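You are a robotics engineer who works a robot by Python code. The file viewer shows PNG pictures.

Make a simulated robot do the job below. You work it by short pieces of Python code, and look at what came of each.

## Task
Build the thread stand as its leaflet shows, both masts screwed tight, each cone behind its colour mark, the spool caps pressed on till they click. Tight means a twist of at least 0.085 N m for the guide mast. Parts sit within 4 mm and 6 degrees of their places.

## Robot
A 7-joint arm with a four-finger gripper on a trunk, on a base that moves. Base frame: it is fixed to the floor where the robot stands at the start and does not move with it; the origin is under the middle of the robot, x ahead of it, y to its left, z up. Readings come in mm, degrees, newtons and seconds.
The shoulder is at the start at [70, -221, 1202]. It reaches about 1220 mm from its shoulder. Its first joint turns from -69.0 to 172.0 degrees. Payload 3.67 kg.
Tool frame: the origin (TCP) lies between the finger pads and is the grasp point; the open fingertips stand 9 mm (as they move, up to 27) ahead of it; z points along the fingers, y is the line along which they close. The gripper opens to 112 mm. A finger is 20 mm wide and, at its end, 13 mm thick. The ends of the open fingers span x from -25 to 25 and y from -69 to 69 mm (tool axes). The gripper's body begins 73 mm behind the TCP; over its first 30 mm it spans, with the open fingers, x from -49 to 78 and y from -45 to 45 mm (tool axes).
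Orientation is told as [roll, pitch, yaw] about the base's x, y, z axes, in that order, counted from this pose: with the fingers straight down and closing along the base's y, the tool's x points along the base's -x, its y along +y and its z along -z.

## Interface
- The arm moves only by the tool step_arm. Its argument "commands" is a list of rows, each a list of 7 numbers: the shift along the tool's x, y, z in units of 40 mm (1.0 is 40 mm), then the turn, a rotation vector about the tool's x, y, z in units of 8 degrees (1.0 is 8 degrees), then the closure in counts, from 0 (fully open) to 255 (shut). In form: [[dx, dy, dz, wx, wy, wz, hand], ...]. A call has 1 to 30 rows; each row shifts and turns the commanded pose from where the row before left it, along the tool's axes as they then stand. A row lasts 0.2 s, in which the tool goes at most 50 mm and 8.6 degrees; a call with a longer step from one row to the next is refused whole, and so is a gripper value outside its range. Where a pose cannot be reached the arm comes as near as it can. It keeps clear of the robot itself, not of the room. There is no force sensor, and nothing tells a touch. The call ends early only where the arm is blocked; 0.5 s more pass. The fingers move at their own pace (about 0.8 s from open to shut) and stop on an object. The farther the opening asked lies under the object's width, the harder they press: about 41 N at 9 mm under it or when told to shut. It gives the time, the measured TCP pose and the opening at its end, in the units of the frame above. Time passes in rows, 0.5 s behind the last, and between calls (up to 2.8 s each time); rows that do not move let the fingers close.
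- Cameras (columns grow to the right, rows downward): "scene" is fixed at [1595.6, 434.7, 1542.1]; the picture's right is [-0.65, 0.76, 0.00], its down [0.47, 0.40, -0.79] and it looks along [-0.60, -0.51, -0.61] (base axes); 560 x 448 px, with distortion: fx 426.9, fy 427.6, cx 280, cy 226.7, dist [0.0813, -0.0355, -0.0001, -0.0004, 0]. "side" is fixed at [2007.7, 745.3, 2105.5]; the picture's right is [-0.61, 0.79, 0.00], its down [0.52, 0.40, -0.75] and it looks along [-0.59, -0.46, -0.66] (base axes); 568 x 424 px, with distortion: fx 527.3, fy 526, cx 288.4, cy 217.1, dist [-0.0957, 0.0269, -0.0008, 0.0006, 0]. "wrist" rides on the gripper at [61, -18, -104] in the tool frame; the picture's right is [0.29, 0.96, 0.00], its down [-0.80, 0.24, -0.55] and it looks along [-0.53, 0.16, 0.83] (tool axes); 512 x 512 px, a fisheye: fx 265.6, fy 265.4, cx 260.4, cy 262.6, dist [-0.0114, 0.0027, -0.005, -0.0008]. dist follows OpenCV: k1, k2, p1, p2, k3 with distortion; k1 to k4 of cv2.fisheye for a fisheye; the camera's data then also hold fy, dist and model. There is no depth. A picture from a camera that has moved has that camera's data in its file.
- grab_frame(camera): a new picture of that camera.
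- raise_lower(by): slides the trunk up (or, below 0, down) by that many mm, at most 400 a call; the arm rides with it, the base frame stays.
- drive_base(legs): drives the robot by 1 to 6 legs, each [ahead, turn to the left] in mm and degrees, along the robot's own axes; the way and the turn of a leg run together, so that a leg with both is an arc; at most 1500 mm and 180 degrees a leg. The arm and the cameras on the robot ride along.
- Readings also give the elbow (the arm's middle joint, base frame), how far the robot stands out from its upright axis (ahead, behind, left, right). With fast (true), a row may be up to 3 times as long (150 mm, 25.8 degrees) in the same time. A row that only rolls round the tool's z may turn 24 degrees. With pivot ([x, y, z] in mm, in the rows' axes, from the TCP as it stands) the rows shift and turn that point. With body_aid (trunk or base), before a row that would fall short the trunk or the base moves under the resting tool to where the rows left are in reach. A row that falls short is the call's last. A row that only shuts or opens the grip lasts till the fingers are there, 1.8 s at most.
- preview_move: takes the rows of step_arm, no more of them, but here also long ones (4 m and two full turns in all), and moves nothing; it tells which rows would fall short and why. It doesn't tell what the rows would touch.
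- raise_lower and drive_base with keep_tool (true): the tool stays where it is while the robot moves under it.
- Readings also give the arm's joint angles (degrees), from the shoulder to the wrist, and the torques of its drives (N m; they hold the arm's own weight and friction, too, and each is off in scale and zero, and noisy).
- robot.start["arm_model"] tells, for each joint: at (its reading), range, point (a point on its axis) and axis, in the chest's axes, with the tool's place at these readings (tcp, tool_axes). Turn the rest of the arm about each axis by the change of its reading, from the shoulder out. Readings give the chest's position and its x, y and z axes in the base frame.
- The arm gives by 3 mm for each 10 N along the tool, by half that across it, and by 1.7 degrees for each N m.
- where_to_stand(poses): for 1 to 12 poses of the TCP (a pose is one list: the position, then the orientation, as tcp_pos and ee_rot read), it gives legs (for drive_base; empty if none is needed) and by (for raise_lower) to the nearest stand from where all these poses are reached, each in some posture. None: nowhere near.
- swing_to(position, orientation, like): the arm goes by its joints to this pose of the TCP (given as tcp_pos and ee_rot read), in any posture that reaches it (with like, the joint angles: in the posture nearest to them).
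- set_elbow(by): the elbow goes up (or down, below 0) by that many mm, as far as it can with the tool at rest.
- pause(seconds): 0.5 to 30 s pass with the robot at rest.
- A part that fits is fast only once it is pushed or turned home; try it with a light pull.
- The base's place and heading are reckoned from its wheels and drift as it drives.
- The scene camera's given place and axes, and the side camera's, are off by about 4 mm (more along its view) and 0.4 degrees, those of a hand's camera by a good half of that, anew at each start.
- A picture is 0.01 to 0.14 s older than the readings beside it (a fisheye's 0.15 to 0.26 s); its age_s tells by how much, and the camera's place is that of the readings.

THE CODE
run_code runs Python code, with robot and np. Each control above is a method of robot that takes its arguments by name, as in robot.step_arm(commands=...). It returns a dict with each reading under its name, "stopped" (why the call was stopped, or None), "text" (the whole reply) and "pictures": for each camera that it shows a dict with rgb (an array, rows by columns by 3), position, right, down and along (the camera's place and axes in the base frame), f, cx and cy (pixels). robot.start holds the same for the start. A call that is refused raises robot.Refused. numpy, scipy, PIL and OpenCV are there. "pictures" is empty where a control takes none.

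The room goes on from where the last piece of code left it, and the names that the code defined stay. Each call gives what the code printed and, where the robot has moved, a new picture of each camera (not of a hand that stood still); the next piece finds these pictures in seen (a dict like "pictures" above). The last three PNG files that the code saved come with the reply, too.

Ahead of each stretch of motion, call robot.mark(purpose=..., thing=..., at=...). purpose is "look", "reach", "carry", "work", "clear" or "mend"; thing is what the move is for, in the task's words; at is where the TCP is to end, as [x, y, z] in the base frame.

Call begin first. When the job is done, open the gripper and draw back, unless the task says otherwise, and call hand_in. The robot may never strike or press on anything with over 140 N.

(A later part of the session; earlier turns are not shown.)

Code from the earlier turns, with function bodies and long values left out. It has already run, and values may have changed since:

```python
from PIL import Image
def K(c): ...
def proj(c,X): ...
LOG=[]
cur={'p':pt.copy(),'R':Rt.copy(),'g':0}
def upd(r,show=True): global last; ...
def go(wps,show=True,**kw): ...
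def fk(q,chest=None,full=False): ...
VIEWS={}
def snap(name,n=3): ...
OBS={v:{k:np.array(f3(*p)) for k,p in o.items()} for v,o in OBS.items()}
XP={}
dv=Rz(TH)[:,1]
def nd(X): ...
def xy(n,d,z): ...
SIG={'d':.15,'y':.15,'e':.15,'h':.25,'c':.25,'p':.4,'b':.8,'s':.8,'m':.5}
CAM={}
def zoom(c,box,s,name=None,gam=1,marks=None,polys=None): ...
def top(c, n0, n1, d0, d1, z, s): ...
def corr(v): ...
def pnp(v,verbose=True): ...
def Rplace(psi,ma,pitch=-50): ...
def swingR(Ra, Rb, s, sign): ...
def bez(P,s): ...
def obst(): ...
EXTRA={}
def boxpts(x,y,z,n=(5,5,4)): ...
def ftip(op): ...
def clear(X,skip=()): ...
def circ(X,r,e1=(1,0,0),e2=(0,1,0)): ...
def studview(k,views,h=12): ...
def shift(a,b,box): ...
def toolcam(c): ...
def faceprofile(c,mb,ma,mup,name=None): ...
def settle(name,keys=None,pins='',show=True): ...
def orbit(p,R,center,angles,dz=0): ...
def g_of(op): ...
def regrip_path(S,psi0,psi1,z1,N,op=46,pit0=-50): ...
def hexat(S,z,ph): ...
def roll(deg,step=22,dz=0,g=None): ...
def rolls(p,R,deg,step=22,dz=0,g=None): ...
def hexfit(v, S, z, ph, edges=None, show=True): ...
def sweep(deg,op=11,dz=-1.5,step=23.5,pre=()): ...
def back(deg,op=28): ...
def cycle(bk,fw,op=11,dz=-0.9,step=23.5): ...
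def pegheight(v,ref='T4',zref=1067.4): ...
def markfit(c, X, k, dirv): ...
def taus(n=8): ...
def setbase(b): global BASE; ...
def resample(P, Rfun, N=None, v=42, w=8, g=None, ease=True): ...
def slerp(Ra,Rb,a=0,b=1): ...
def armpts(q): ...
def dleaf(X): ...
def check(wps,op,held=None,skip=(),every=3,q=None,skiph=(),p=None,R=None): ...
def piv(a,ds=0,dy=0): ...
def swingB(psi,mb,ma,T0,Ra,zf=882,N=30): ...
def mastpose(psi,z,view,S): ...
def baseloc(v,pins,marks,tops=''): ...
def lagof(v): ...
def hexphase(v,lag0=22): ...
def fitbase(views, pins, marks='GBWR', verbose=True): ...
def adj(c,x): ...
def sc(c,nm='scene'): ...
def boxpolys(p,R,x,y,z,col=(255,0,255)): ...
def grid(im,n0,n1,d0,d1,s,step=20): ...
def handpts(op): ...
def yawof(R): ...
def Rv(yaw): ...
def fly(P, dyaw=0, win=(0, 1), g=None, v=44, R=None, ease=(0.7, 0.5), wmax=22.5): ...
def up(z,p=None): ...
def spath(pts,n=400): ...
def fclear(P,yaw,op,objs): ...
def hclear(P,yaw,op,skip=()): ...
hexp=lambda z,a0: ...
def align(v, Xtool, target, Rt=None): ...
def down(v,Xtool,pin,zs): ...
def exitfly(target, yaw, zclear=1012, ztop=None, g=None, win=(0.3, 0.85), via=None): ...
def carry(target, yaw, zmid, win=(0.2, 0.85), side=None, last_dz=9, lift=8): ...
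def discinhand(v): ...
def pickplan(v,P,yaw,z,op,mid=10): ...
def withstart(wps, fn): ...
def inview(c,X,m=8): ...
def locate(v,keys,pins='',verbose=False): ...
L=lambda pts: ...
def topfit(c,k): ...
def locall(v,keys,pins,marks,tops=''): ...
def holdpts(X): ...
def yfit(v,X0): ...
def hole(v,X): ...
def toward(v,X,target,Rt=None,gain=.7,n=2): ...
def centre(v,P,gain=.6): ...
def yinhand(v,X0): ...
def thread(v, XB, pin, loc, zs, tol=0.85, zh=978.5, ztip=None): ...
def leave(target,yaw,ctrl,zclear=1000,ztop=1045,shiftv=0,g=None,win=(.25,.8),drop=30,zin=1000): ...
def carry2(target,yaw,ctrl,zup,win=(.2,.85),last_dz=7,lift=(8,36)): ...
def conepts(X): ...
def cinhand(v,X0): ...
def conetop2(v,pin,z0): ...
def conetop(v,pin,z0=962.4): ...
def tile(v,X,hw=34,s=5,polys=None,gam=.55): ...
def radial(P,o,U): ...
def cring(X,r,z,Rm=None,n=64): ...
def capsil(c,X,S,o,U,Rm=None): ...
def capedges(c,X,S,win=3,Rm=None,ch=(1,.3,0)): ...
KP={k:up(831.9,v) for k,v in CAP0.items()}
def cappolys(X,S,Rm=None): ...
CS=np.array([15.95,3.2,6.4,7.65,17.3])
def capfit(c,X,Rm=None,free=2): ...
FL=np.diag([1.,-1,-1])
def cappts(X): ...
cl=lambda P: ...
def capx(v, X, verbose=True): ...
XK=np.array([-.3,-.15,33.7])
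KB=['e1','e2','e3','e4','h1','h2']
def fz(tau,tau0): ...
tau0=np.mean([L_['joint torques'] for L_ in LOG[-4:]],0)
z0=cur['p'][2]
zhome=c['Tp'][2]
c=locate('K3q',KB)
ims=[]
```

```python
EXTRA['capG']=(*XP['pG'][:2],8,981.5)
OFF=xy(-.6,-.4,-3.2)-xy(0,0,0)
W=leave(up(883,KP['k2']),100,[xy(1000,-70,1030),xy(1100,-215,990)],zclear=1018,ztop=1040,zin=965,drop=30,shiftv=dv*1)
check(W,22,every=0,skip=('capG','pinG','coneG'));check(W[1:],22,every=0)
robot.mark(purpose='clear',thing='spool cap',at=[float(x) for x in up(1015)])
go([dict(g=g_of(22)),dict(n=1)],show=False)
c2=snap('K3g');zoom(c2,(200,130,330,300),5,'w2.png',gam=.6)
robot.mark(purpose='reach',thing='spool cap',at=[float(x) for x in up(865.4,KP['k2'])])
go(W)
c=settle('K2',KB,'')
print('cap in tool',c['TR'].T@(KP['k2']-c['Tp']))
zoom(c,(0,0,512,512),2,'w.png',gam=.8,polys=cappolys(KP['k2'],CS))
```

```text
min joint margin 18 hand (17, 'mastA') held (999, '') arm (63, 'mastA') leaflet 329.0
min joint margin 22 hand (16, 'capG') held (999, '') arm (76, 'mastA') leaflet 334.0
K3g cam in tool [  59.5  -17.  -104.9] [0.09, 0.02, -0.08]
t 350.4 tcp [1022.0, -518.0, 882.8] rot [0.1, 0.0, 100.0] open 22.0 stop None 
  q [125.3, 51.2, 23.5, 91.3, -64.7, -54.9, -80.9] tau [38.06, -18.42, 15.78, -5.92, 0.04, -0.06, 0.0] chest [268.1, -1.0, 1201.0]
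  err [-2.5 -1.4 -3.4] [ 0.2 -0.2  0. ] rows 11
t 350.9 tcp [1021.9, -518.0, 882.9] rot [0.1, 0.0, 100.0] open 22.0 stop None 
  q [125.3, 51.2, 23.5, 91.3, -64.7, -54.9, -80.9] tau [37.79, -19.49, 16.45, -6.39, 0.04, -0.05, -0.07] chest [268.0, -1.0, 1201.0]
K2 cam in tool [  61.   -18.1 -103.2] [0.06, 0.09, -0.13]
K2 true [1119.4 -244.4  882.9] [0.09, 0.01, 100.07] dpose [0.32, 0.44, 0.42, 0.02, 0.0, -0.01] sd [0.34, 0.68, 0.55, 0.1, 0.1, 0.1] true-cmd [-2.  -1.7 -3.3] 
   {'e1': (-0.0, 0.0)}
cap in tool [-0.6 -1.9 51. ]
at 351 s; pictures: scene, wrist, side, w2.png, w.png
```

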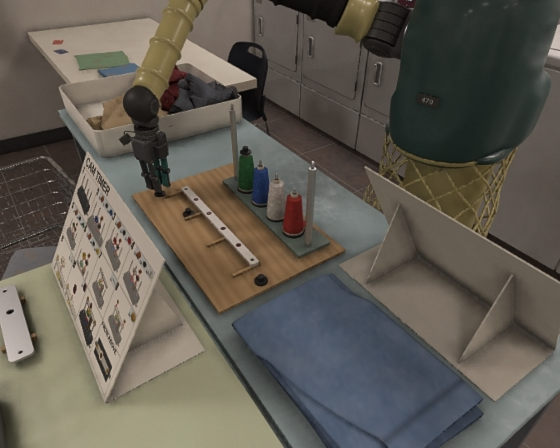

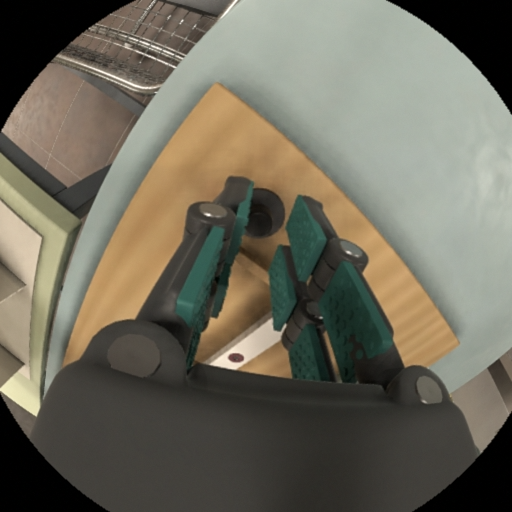

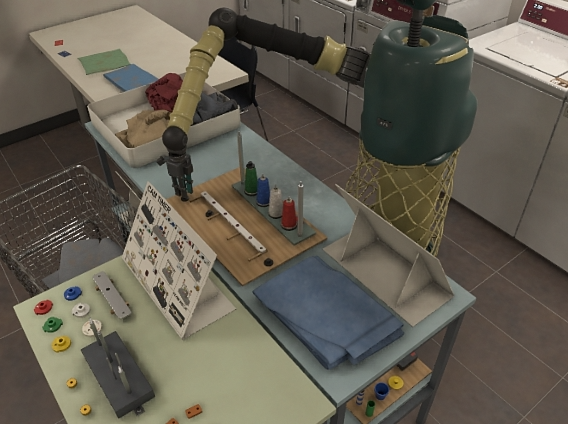

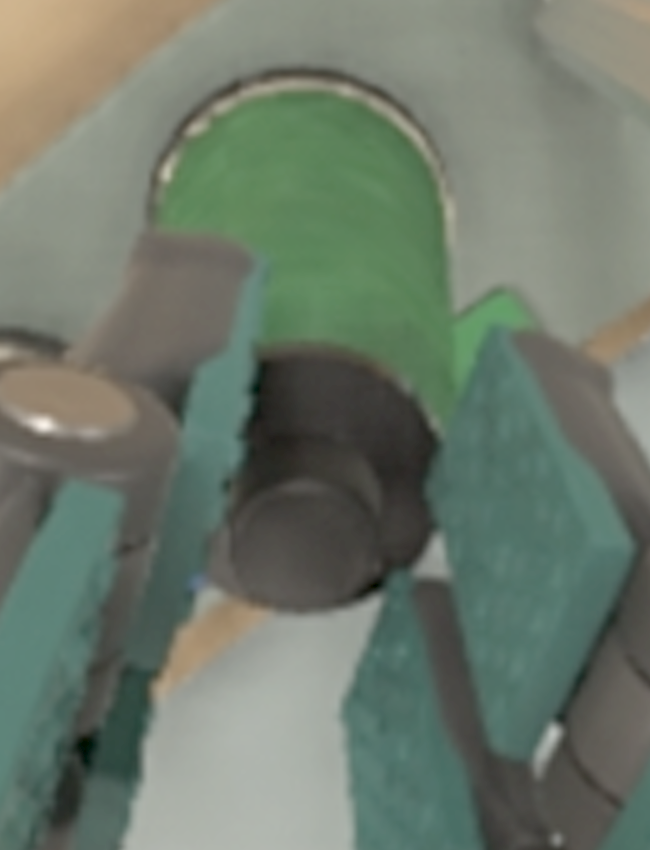

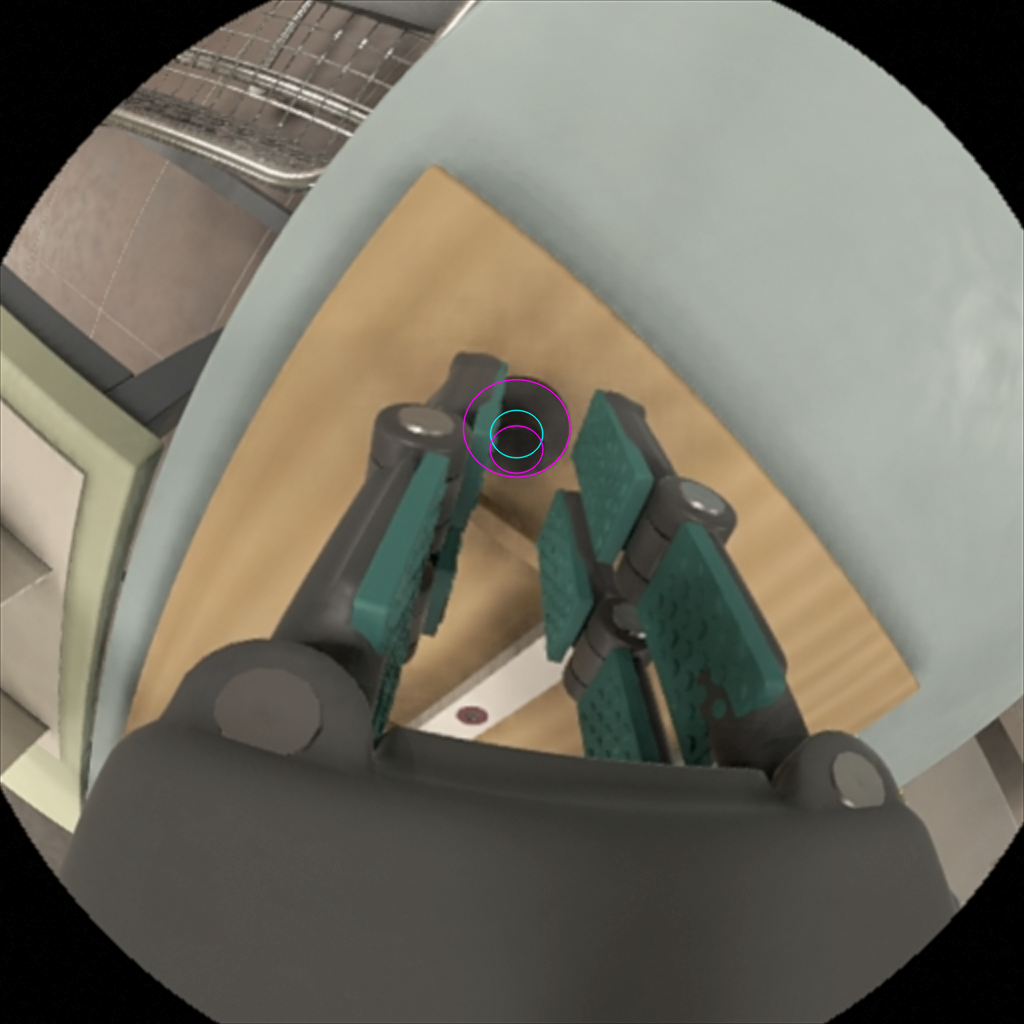

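```python
def capdown(v,k,z=865.5):
    p=centre(v,KP[k],.75);dz=z-CAM[v]['Tp'][2]
    go([dict(p=p+[0,0,dz*.62],n=1),dict(p=p+[0,0,dz],n=1)],show=False)
    c=settle(v+'a',KB,'',show=False);Xa=c['TR'].T@(KP[k]-c['Tp']);print('cap in tool',Xa)
    zoom(toolcam(VIEWS[v+'a']),(215,175,315,285),6,'w.png',gam=.6,polys=cappolys(Xa,CS,FL));return Xa
Xa=capdown('K2','k2')
```

```text
K2a cam in tool [  62.1  -18.  -103.1] [0.02, 0.02, -0.07]
K2a true [1120.8 -243.1  865.4] [0.09, 0.01, 100.03] dpose [0.0, 0.0, 0.0, 0.0, 0.0, 0.0] sd [0.8, 0.8, 0.8, 0.1, 0.1, 0.1] true-cmd [-1.6 -1.4 -3.4] 
   {}
cap in tool [-0.  -0.  33.5]
at 352 s; pictures: scene, wrist, side, w.png
```

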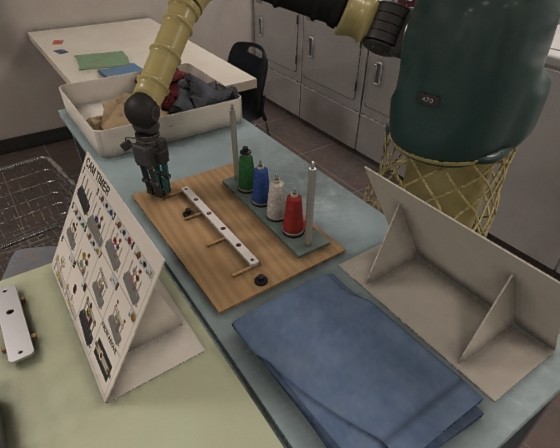

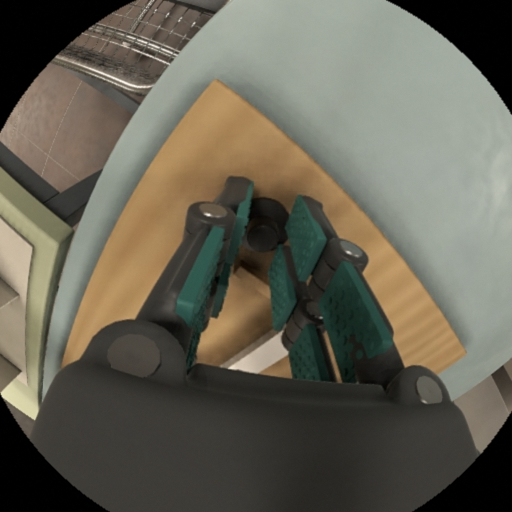

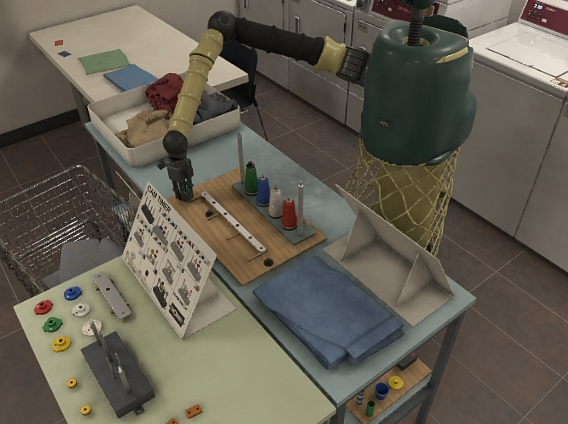

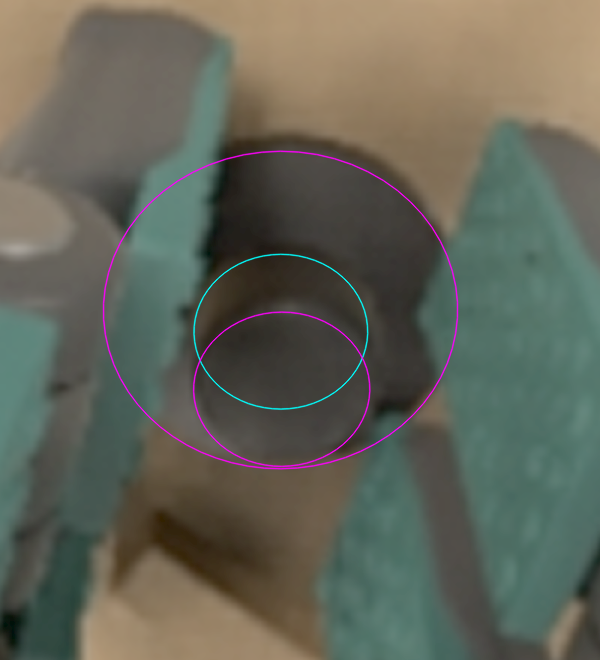

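```python
XK=np.array([-.1,-.15,33.7]);OFF=xy(.2,-.3,-3.4)-xy(0,0,0)
T=up(983,XP['pB'])-Rv(95)@XK
W=carry2(T,95,[xy(1060,-150,1035),xy(975,-40,1040)],990,lift=(8,34),win=(.2,.75))
check(W,12,cappts(XK),every=0)
robot.mark(purpose='carry',thing='spool cap',at=[float(x) for x in up(997,XP['pB'])])
go([dict(g=g_of(5)),dict(n=1)]+W)
settle('K2c',show=False)
c=locall('K2c',KB,'','G','')
print('hole',nd(hole('K2c',XK)),'pin',nd(XP['pB']),capx('K2c',XK))
X,e=capfit(c,up(963.7,XP['pG']),free=3);print('cap on G',nd(X),e,nd(XP['pG']))
zoom(c,(0,0,512,512),2,'w.png',gam=.8,polys=cappolys(up(963.7,XP['pG']),CS))
tc=toolcam(VIEWS['K2c']);zoom(tc,(235,185,300,275),9,'w2.png',gam=.5,polys=cappolys(XK,CS,FL)[2:]+[(cl(cring(XK,16,0)),(255,255,0))])
```

```text
min joint margin 20 hand (14, 'pinB') held (7, 'pinB') arm (112, 'mastA') leaflet 256.0
t 355.8 tcp [866.8, -254.0, 1015.8] rot [0.2, 0.2, 95.1] open 11.5 stop None 
  q [144.1, 40.5, 25.7, 124.5, -65.2, -53.7, -42.0] tau [32.1, -14.6, 13.46, -6.46, 0.11, -0.11, -0.15] chest [268.3, -2.4, 1202.2]
  err [-1.6 -0.5 -4.3] [ 0.  -0.1  0.1] rows 15
K2c cam in tool [  60.4  -18.8 -104.2] [0.11, -0.17, -0.06]
K2c true [ 902.5  -27.6 1016.3] [0.1, 0.3, 95.12] dpose [-0.59, 0.4, 0.3, 0.03, 0.01, 0.04] sd [0.33, 0.36, 0.45, 0.09, 0.09, 0.07] true-cmd [-1.7 -0.4 -3.8] 
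   {'e2': (0.0, -0.0), 'e3': (-0.0, -0.0), 'e4': (0.0, 0.0), 'h2': (-0.0, 0.0)}
K2c true [ 902.5  -27.4 1016.1] [0.09, 0.29, 95.07] dpose [-0.51, 0.61, 0.05, 0.04, -0.0, -0.01] sd [0.33, 0.37, 0.46, 0.09, 0.09, 0.07] true-cmd [-1.7 -0.2 -4. ] 
   {'e2': (0.0, -0.1), 'e3': (-0.0, -0.0), 'e4': (0.1, 0.1), 'h2': (0.0, 0.1), 'mG': (-12.0, 11.6)}
   [-0.3 -0.3 -0.2 -1.2 -1.   0.1  1.1  0.7  0.4]
   [-0.1 -0.  -0.1 -0.3 -0.4 -0.5 -0.7 -1.2  0.7  0.5]
hole [902.6 -27.5 982.4] pin [904.5 -27.4 976.4] [-0.1 -0.2]
cap on G [ 901.7 -107.3  964.9] 0.08345466374653532 [ 902.3 -107.4  976.4]
at 356 s; pictures: scene, wrist, side, w.png, w2.png
```

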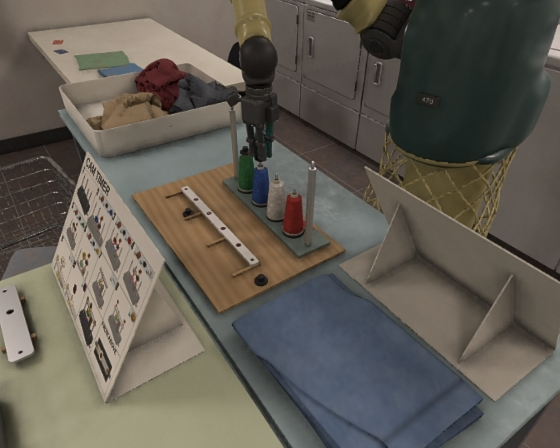

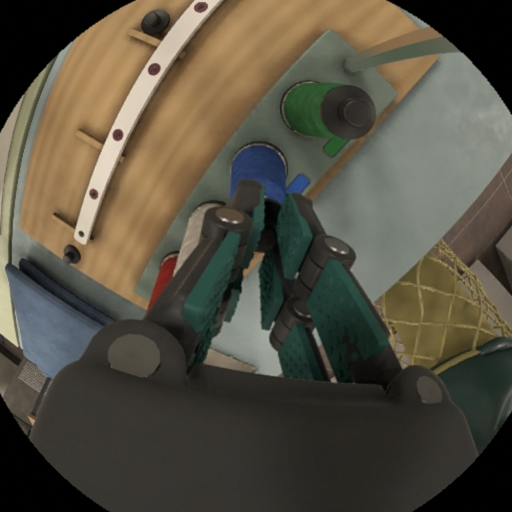

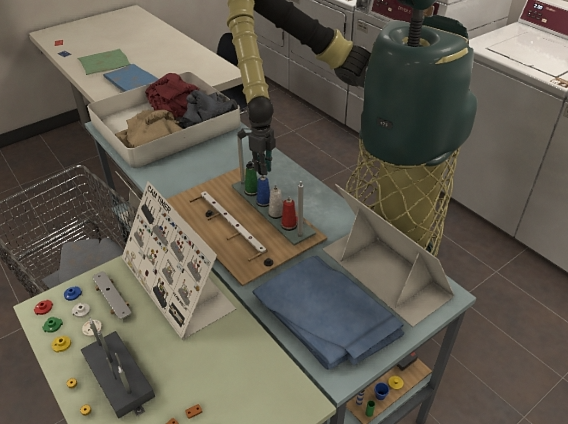

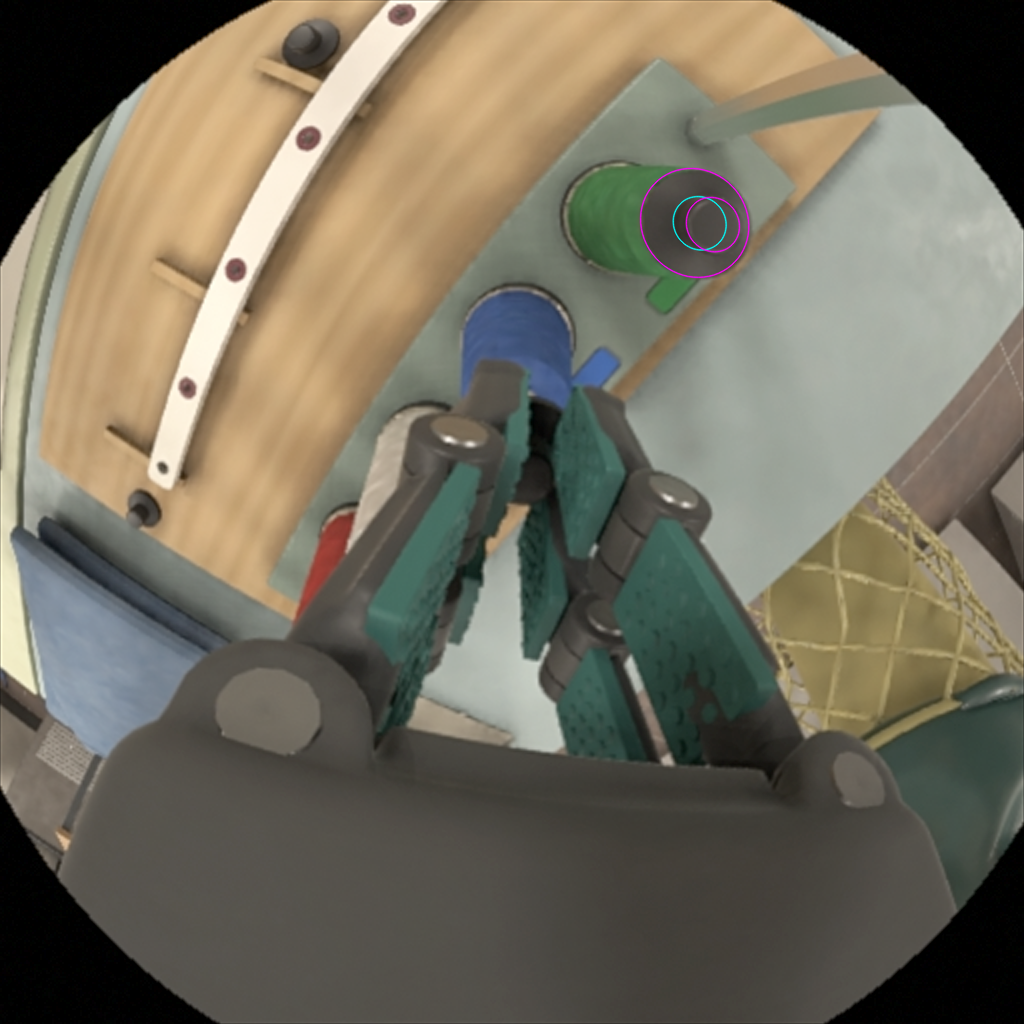

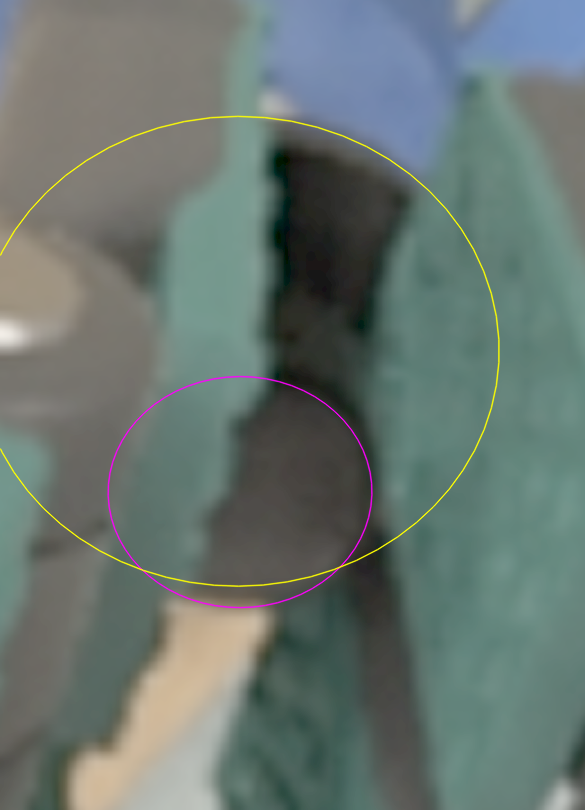

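```python
SIG['k']=.25
def loccap(v,caps='',tops='',keys=None):
    c=locate(v,keys or KB)
    for it in range(2):
        for k in caps:
            XP['k'+k]=up(963.7,XP['p'+k]);X,e=capfit(c,XP['k'+k],free=2);OBS[v]['k'+k]=proj(c,X)[0]
        for k in tops: OBS[v]['p'+k]=proj(c,topfit(c,k)[0])[0]
        c=pnp(v,it==1)
    return c
XK=np.array([.1,-.15,33.7])
c=loccap('K2c','G');print('hole',nd(hole('K2c',XK)))
go([toward('K2c',XK,up(978.3,XP['pB']),gain=.85)],show=False)
settle('K2d',show=False);c=loccap('K2d','G')
print('hole',nd(hole('K2d',XK)),'pin',nd(XP['pB']))
```

```text
K2c true [ 902.5  -27.6 1016.3] [0.1, 0.3, 95.12] dpose [-0.59, 0.4, 0.3, 0.03, 0.01, 0.04] sd [0.33, 0.36, 0.45, 0.09, 0.09, 0.07] true-cmd [-1.7 -0.4 -3.8] 
   {'e2': (0.0, -0.0), 'e3': (-0.0, -0.0), 'e4': (0.0, 0.0), 'h2': (-0.0, 0.0)}
K2c true [ 903.1  -27.5 1015.5] [0.15, 0.23, 95.13] dpose [0.05, 0.43, -0.5, 0.09, 0.06, 0.05] sd [0.27, 0.19, 0.43, 0.08, 0.09, 0.05] true-cmd [-1.1 -0.2 -4.6] 
   {'e2': (0.2, -0.2), 'e3': (0.0, -0.0), 'e4': (-0.0, 0.2), 'h2': (-0.0, 0.3), 'kG': (-0.4, -0.0)}
hole [903.2 -27.7 981.8]
K2d cam in tool [  60.4  -19.  -103.4] [0.14, -0.07, -0.06]
K2d true [ 903.6  -28.1 1013.6] [0.08, 0.3, 95.14] dpose [-0.13, 0.38, 1.79, 0.06, -0.05, 0.03] sd [0.34, 0.37, 0.53, 0.09, 0.1, 0.07] true-cmd [-1.6 -0.9 -3. ] 
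   {'e2': (0.0, -0.0), 'e3': (-0.0, -0.0), 'e4': (-0.0, 0.0), 'h2': (0.0, 0.2)}
K2d true [ 904.1  -27.9 1012.7] [0.09, 0.23, 95.15] dpose [0.41, 0.39, 0.89, 0.13, -0.03, 0.05] sd [0.25, 0.19, 0.42, 0.09, 0.09, 0.05] true-cmd [-1.1 -0.8 -3.9] 
   {'e2': (0.2, -0.3), 'e3': (-0.0, -0.0), 'e4': (-0.1, 0.2), 'h2': (-0.0, 0.4), 'kG': (-0.2, 0.0)}
hole [904.3 -28.1 979. ] pin [904.5 -27.4 976.4]
at 358 s; pictures: scene, wrist, side
```

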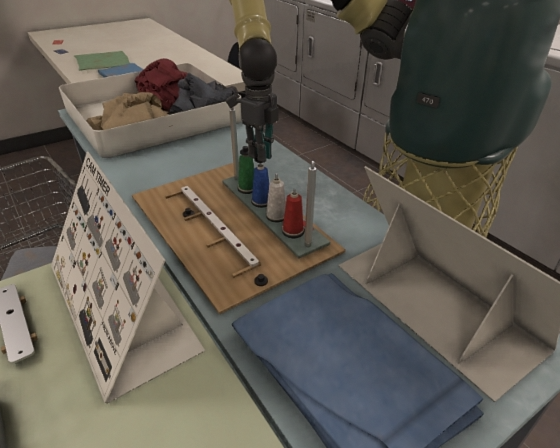

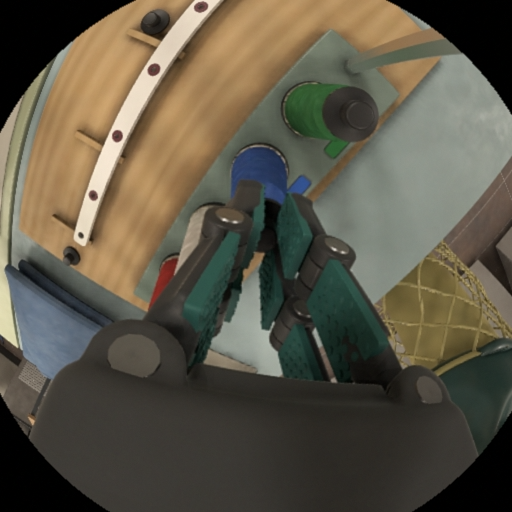

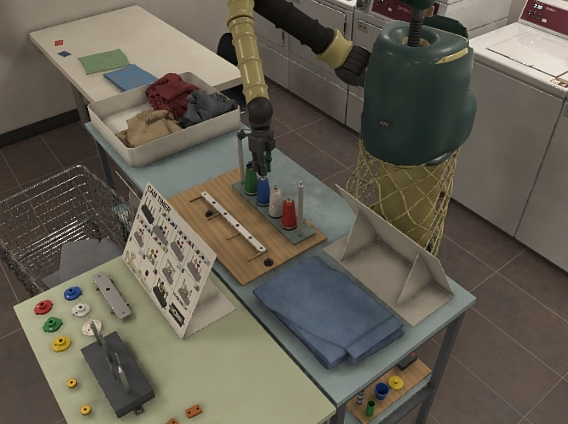

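```python
def capon(v,pin,loc):
    W=[toward(v,XK,up(977.3,pin),gain=.8,n=1)];p=W[0]['p']
    W+=[dict(p=p-[0,0,d],n=1) for d in(2.3,5.3,8.5,11.3)]
    go(W,show=False);t0=np.mean([L_['joint torques'] for L_ in LOG[-3:]],0)
    b=last['tcp_pos'][2]-XK[2];print('on the pin: bottom (reading)',round(b,1),last['joint torques'])
    if b>969: print('BLOCKED');return None
    snap(v+'0')
    robot.mark(purpose='work',thing='spool cap',at=[float(x) for x in up(997.4,pin)])
    p=cur['p'].copy();go([dict(p=p-[0,0,d],n=1) for d in(3.5,7,10.3)],show=False)
    settle(v+'p',show=False);c=loc(v+'p')
    print('>> pressed: read',last['tcp_pos'][2],'true',c['Tp'][2].round(1),'bottom',hole(v+'p',XK)[2].round(1),'F',round(fz(last['joint torques'],t0),1),last['joint torques'],'cap',capx(v+'p',XK,False))
    return t0
def cappull(v,loc,t0,by=2.5):
    zh=CAM[v+'p']['Tp'][2];off=-corr(v)[0][2]
    go([dict(p=up(zh+off-2),n=1),dict(p=up(zh+off+by),n=1)],show=False)
    settle(v+'q',show=False);c=loc(v+'q')
    print('>> pull: read',last['tcp_pos'][2],'true',c['Tp'][2].round(1),'free would be',round(zh+by,1),'F',round(fz(last['joint torques'],t0),1),last['joint torques'],'cap',capx(v+'q',XK,False))
loc=lambda v:loccap(v,'G')
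t0=capon('K2d',XP['pB'],loc)
```

```text
on the pin: bottom (reading) 966.8 [32.44, -13.81, 13.48, -5.56, 0.12, -0.05, 0.0]
K2d0 cam in tool [  58.9  -19.  -103.8] [0.07, 0.05, -0.16]
K2dp cam in tool [  61.7  -18.1 -103.6] [0.18, 0.13, -0.05]
K2dp true [903.8 -27.7 998.5] [-0.21, -0.33, 95.12] dpose [-0.07, 0.46, 0.56, 0.03, -0.02, 0.06] sd [0.3, 0.34, 0.44, 0.09, 0.09, 0.07] true-cmd [-1.6 -1.   5.2] 
   {'e2': (-0.0, -0.0), 'e3': (-0.0, -0.0), 'e4': (0.0, 0.0), 'h2': (0.1, 0.1)}
K2dp true [904.4 -27.5 997.6] [-0.18, -0.41, 95.13] dpose [0.6, 0.51, -0.36, 0.11, 0.02, 0.08] sd [0.24, 0.17, 0.38, 0.08, 0.09, 0.05] true-cmd [-1.  -0.7  4.3] 
   {'e2': (0.2, -0.3), 'e3': (0.0, -0.0), 'e4': (-0.0, 0.2), 'h2': (0.0, 0.4), 'kG': (-0.4, 0.0)}
>> pressed: read 998.3 true 997.6 bottom 963.9 F 15.8 [21.51, -14.89, 10.0, -2.65, 0.11, 1.24, -0.05] cap [-0.1 -0.3]
at 360 s; pictures: scene, wrist, side
```

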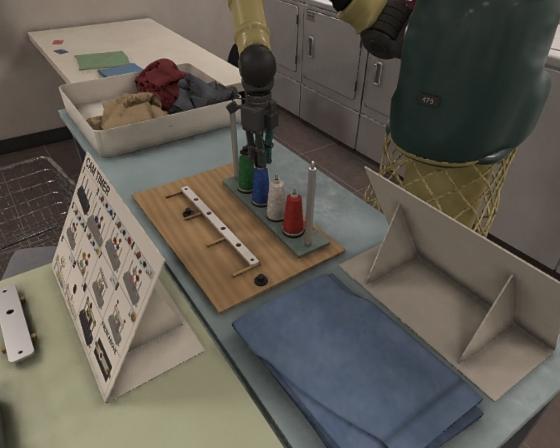

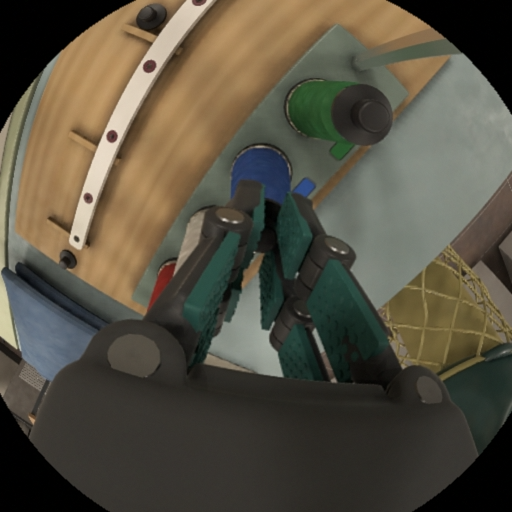

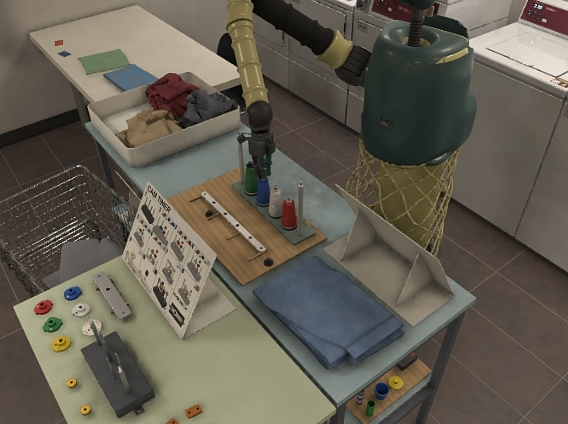

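```python
go([dict(p=cur['p']-[0,0,3.5],n=1)],show=False)
settle('K2dp2',show=False);c=loc('K2dp2')
print('>> pressed: read',last['tcp_pos'][2],'true',c['Tp'][2].round(1),'F',round(fz(last['joint torques'],t0),1),last['joint torques'],'cap',capx('K2dp2',XK,False))
for v in('K2d0','K2dp2'): print(v,'cap G',shift(VIEWS['K2dp']['rgb'],VIEWS[v]['rgb'],(345,80,400,150)),'bar',shift(VIEWS['K2dp']['rgb'],VIEWS[v]['rgb'],(90,30,180,160)))
```

```text
K2dp2 cam in tool [  61.6  -18.2 -103.5] [0.17, 0.19, -0.02]
K2dp2 true [903.8 -27.7 998.3] [-0.27, -0.22, 95.13] dpose [-0.09, 0.49, 0.36, 0.02, -0.01, 0.07] sd [0.3, 0.34, 0.43, 0.09, 0.09, 0.07] true-cmd [-1.6 -0.9  8.5] 
   {'e2': (-0.0, 0.0), 'e3': (-0.0, -0.0), 'e4': (0.0, 0.0), 'h2': (0.0, 0.1)}
K2dp2 true [904.4 -27.5 997.5] [-0.24, -0.3, 95.15] dpose [0.55, 0.52, -0.5, 0.1, 0.03, 0.09] sd [0.24, 0.16, 0.39, 0.08, 0.09, 0.05] true-cmd [-1.  -0.7  7.7] 
   {'e2': (0.1, -0.3), 'e3': (0.0, -0.0), 'e4': (-0.0, 0.2), 'h2': (0.0, 0.4), 'kG': (-0.3, 0.0)}
code165:8: RuntimeWarning: invalid value encountered in divide
  e=(w*t).sum(1)/w.sum(1)*np.sign(U[0,0]);out.append(X[0]+np.median(e))
>> pressed: read 998.3 true 997.5 F 20.4 [18.79, -15.83, 8.26, -3.25, 0.27, 1.63, -0.06] cap [-0.8  nan]
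K2d0 cap G ([-2.4000000953674316, 0.029999999329447746], 0.992) bar ([1.659999966621399, -0.14000000059604645], 0.995)
K2dp2 cap G ([-0.05000000074505806, 0.10999999940395355], 0.999) bar ([0.09000000357627869, 0.23999999463558197], 0.997)
at 361 s; pictures: scene, wrist, side
```

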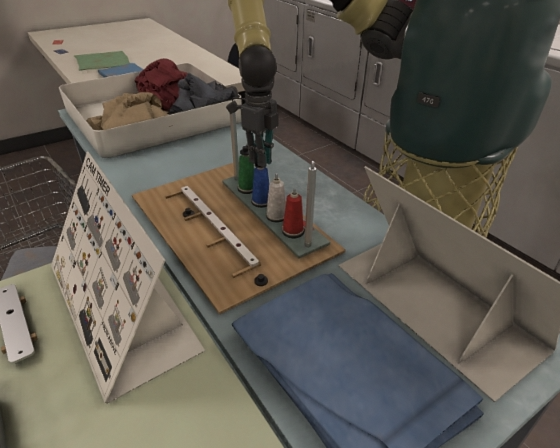

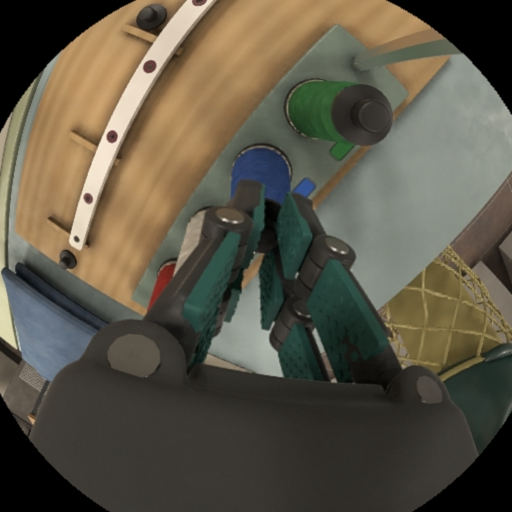

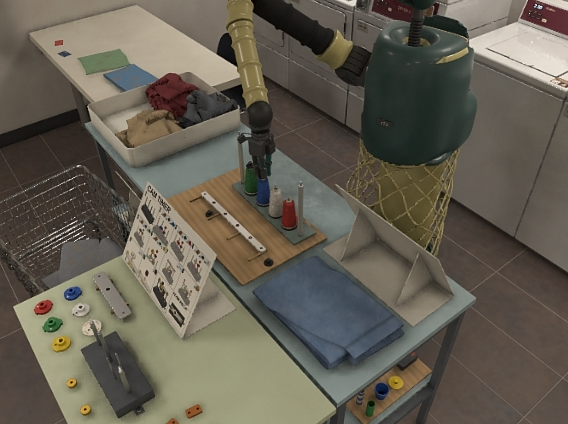

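```python
cappull('K2d',loc,t0,by=2.8)
print('cap G',shift(VIEWS['K2dp']['rgb'],VIEWS['K2dq']['rgb'],(345,80,400,150)),'bar',shift(VIEWS['K2dp']['rgb'],VIEWS['K2dq']['rgb'],(90,30,180,160)))
Image.fromarray(np.hstack([zoom(toolcam(VIEWS[v]),(245,185,290,275),7,gam=.5,polys=cappolys(XK,CS,FL)[2:]) for v in('K2d','K2dp','K2dp2','K2dq')])).save('w2.png')
```

```text
K2dq cam in tool [  60.5  -17.5 -103.1] [0.06, -0.1, -0.19]
K2dq true [904.  -27.7 998.7] [-0.04, -0.39, 95.12] dpose [0.2, -0.21, 0.92, -0.0, -0.04, 0.07] sd [0.31, 0.34, 0.47, 0.09, 0.1, 0.07] true-cmd [-1.4 -0.9 -5.6] 
   {'e2': (-0.0, -0.0), 'e3': (0.0, -0.0), 'e4': (0.0, 0.0), 'h2': (0.0, 0.2)}
K2dq true [904.7 -27.4 997.7] [-0.01, -0.48, 95.13] dpose [0.9, -0.18, -0.07, 0.09, -0.0, 0.08] sd [0.23, 0.16, 0.37, 0.08, 0.09, 0.05] true-cmd [-0.7 -0.7 -6.6] 
   {'e2': (0.1, -0.4), 'e3': (0.0, -0.0), 'e4': (-0.0, 0.2), 'h2': (0.0, 0.4), 'kG': (-0.3, -0.0)}
>> pull: read 998.3 true 997.7 free would be 1000.4 F -5.3 [33.24, -15.3, 16.09, -7.04, -0.13, 0.34, -0.02] cap [-0.1 -0.5]
cap G ([-0.019999999552965164, 0.09000000357627869], 0.999) bar ([-0.30000001192092896, -0.1899999976158142], 0.992)
at 362 s; pictures: scene, wrist, side, w2.png
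```

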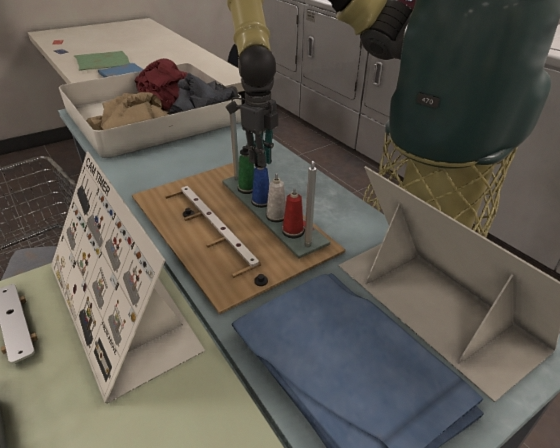

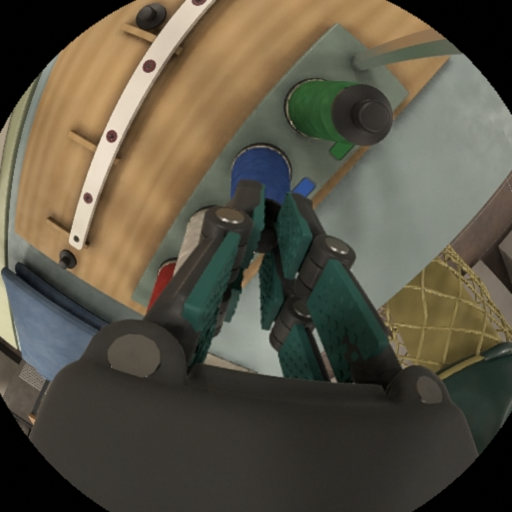

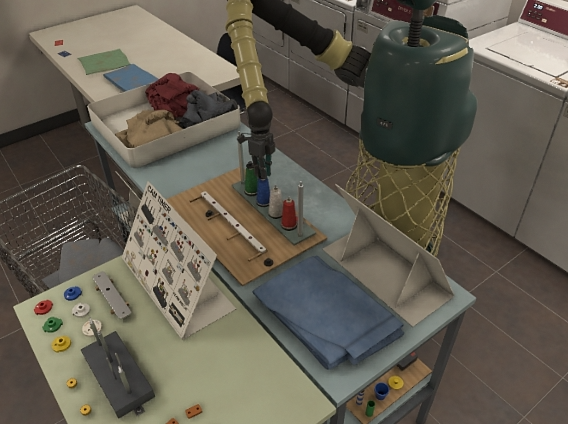

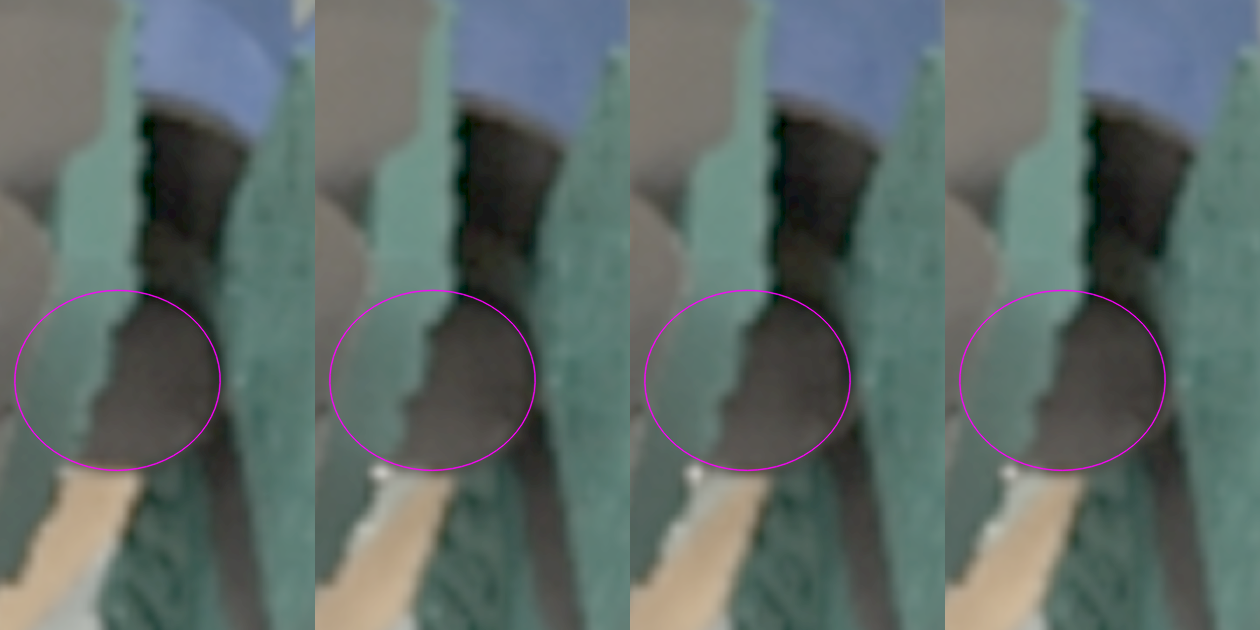

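```python
EXTRA['capB']=(*XP['pB'][:2],8,981.5)
OFF=xy(-1.2,-1.0,-3.4)-xy(0,0,0)
W=leave(up(884,KP['k4']),75.5,[xy(1010,-50,1020)],zclear=1018,ztop=1045,zin=985,drop=30)
check(W[1:],22,every=0)
robot.mark(purpose='clear',thing='spool cap',at=[float(x) for x in up(1015)])
go([dict(g=g_of(22)),dict(n=1)],show=False)
c2=snap('K2g');zoom(c2,(200,130,330,300),5,'w2.png',gam=.6)
robot.mark(purpose='reach',thing='spool cap',at=[float(x) for x in up(868,KP['k4'])])
go(W)
c=settle('K4',KB,'')
print('cap in tool',c['TR'].T@(KP['k4']-c['Tp']))
zoom(c,(0,0,512,512),2,'w.png',gam=.8,polys=cappolys(KP['k4'],CS))
```

```text
min joint margin 23 hand (16, 'capB') held (999, '') arm (98, 'mastA') leaflet 271.0
K2g cam in tool [  59.5  -19.  -103.7] [0.14, -0.11, -0.13]
t 365.6 tcp [1035.5, -376.2, 885.4] rot [0.1, -0.4, 75.5] open 21.6 stop None 
  q [124.6, 39.7, 24.0, 96.7, -60.9, -49.2, -45.1] tau [42.27, -12.45, 14.13, -6.3, 0.16, -0.04, -0.05] chest [267.5, -0.5, 1200.4]
  err [ 1.3 -0.4 -2. ] [ 0.2 -0.1 -0. ] rows 10
t 366.1 tcp [1035.5, -376.1, 885.3] rot [0.1, -0.4, 75.5] open 21.6 stop None 
  q [124.6, 39.7, 24.0, 96.7, -60.9, -49.2, -45.1] tau [41.91, -12.89, 13.81, -6.47, -0.02, 0.15, -0.06] chest [267.6, -0.6, 1200.4]
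K4 cam in tool [  61.7  -15.6 -102.2] [0.13, -0.11, -0.07]
K4 true [1095.8 -104.6  884.6] [0.02, -0.38, 75.57] dpose [0.15, -0.25, 0.34, 0.03, -0.01, 0.08] sd [0.12, 0.11, 0.21, 0.08, 0.1, 0.05] true-cmd [ 0.4 -0.8 -2.8] 
   {'e1': (-0.0, -0.0), 'e3': (0.0, 0.0), 'h1': (0.0, -0.0)}
cap in tool [ 0.6  1.6 52.7]
at 366 s; pictures: scene, wrist, side, w2.png, w.png
```

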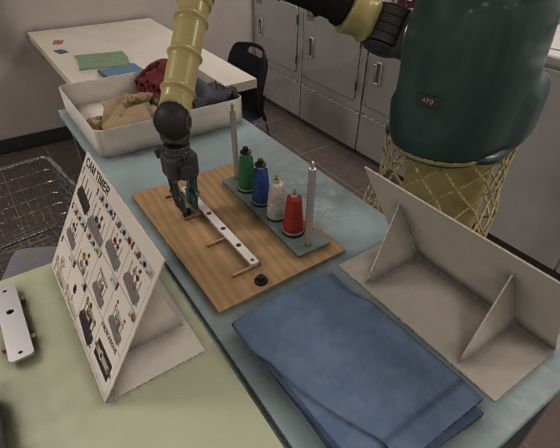

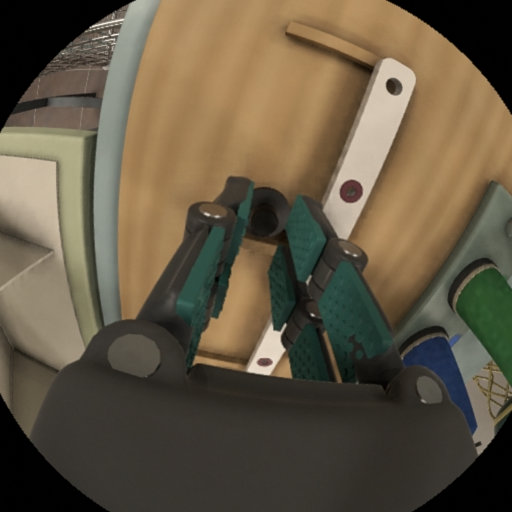

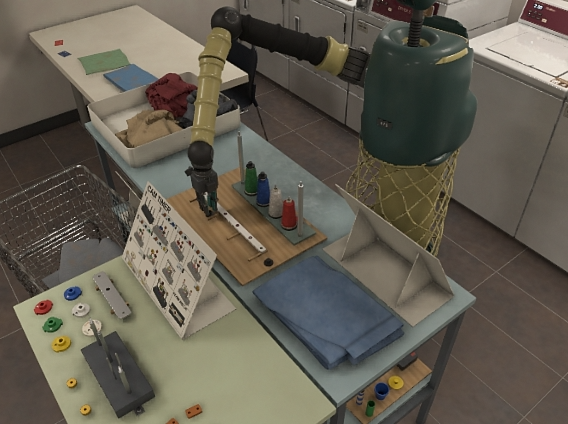

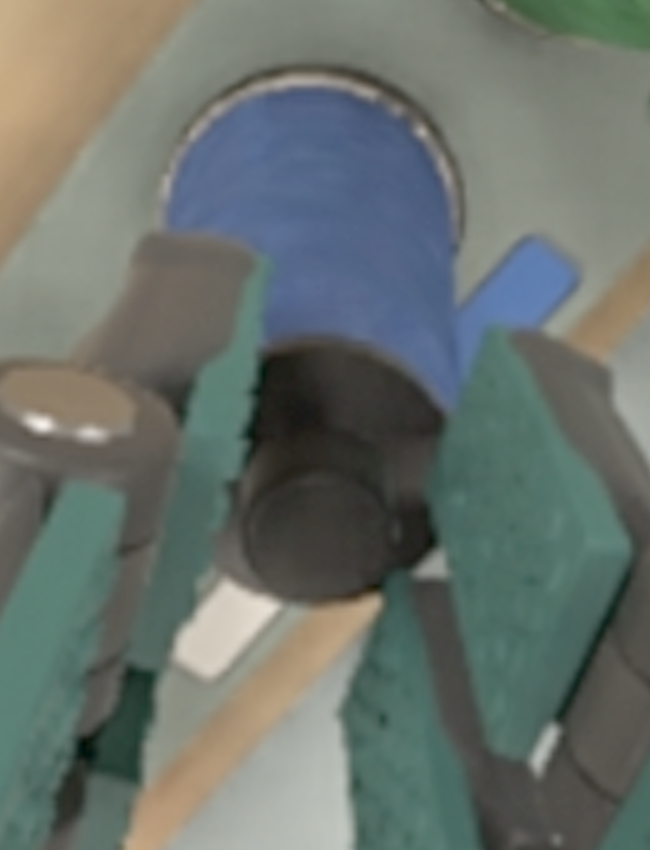

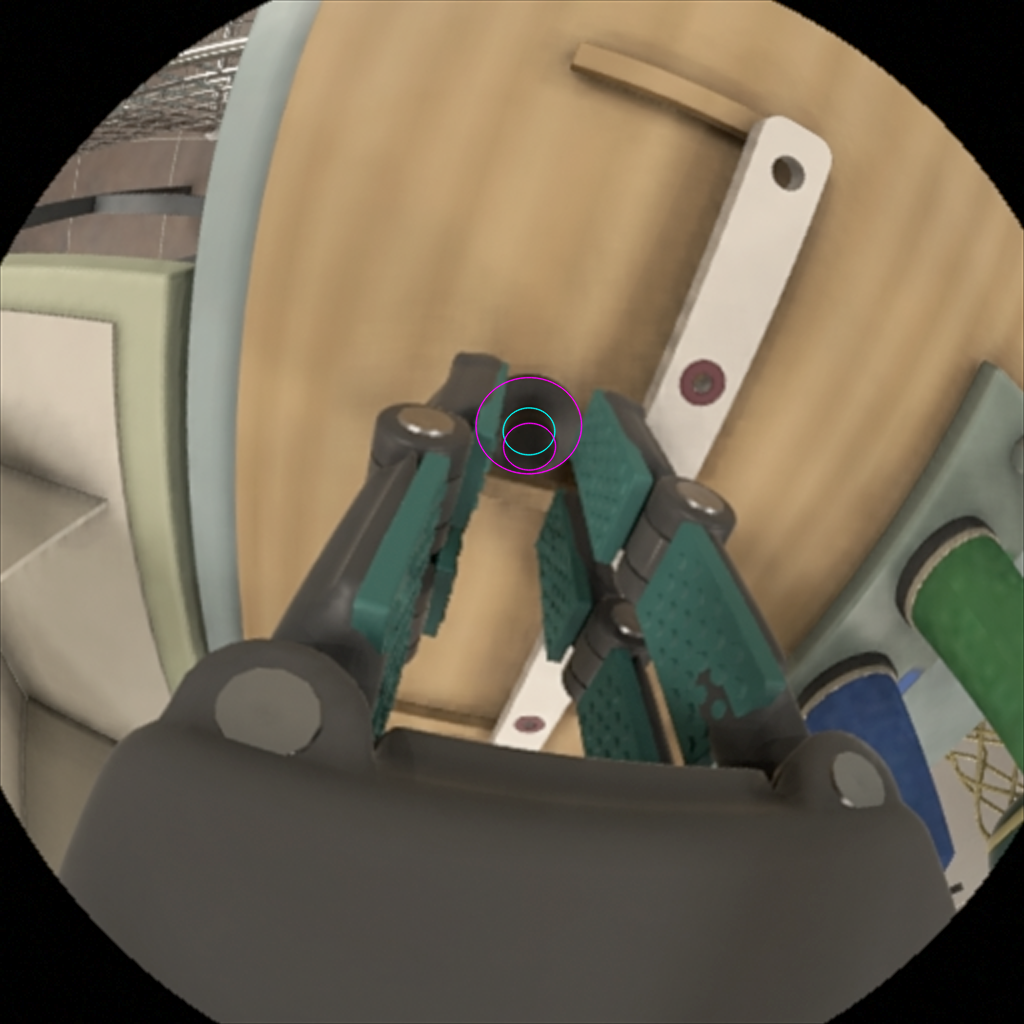

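```python
Xa=capdown('K4','k4',868.3)
```

```text
K4a cam in tool [  60.2  -18.2 -102.1] [-0.04, -0.04, -0.1]
K4a true [1094.6 -104.2  867.4] [0.06, -0.43, 75.53] dpose [0.23, -0.02, -0.22, 0.0, -0.0, 0.0] sd [0.15, 0.13, 0.29, 0.1, 0.1, 0.08] true-cmd [ 0.4 -0.2 -3.6] 
   {'e1': (-0.0, -0.0), 'h1': (-0.0, 0.0)}
cap in tool [ 0.9  0.4 35.5]
at 367 s; pictures: scene, wrist, side, w.png
```

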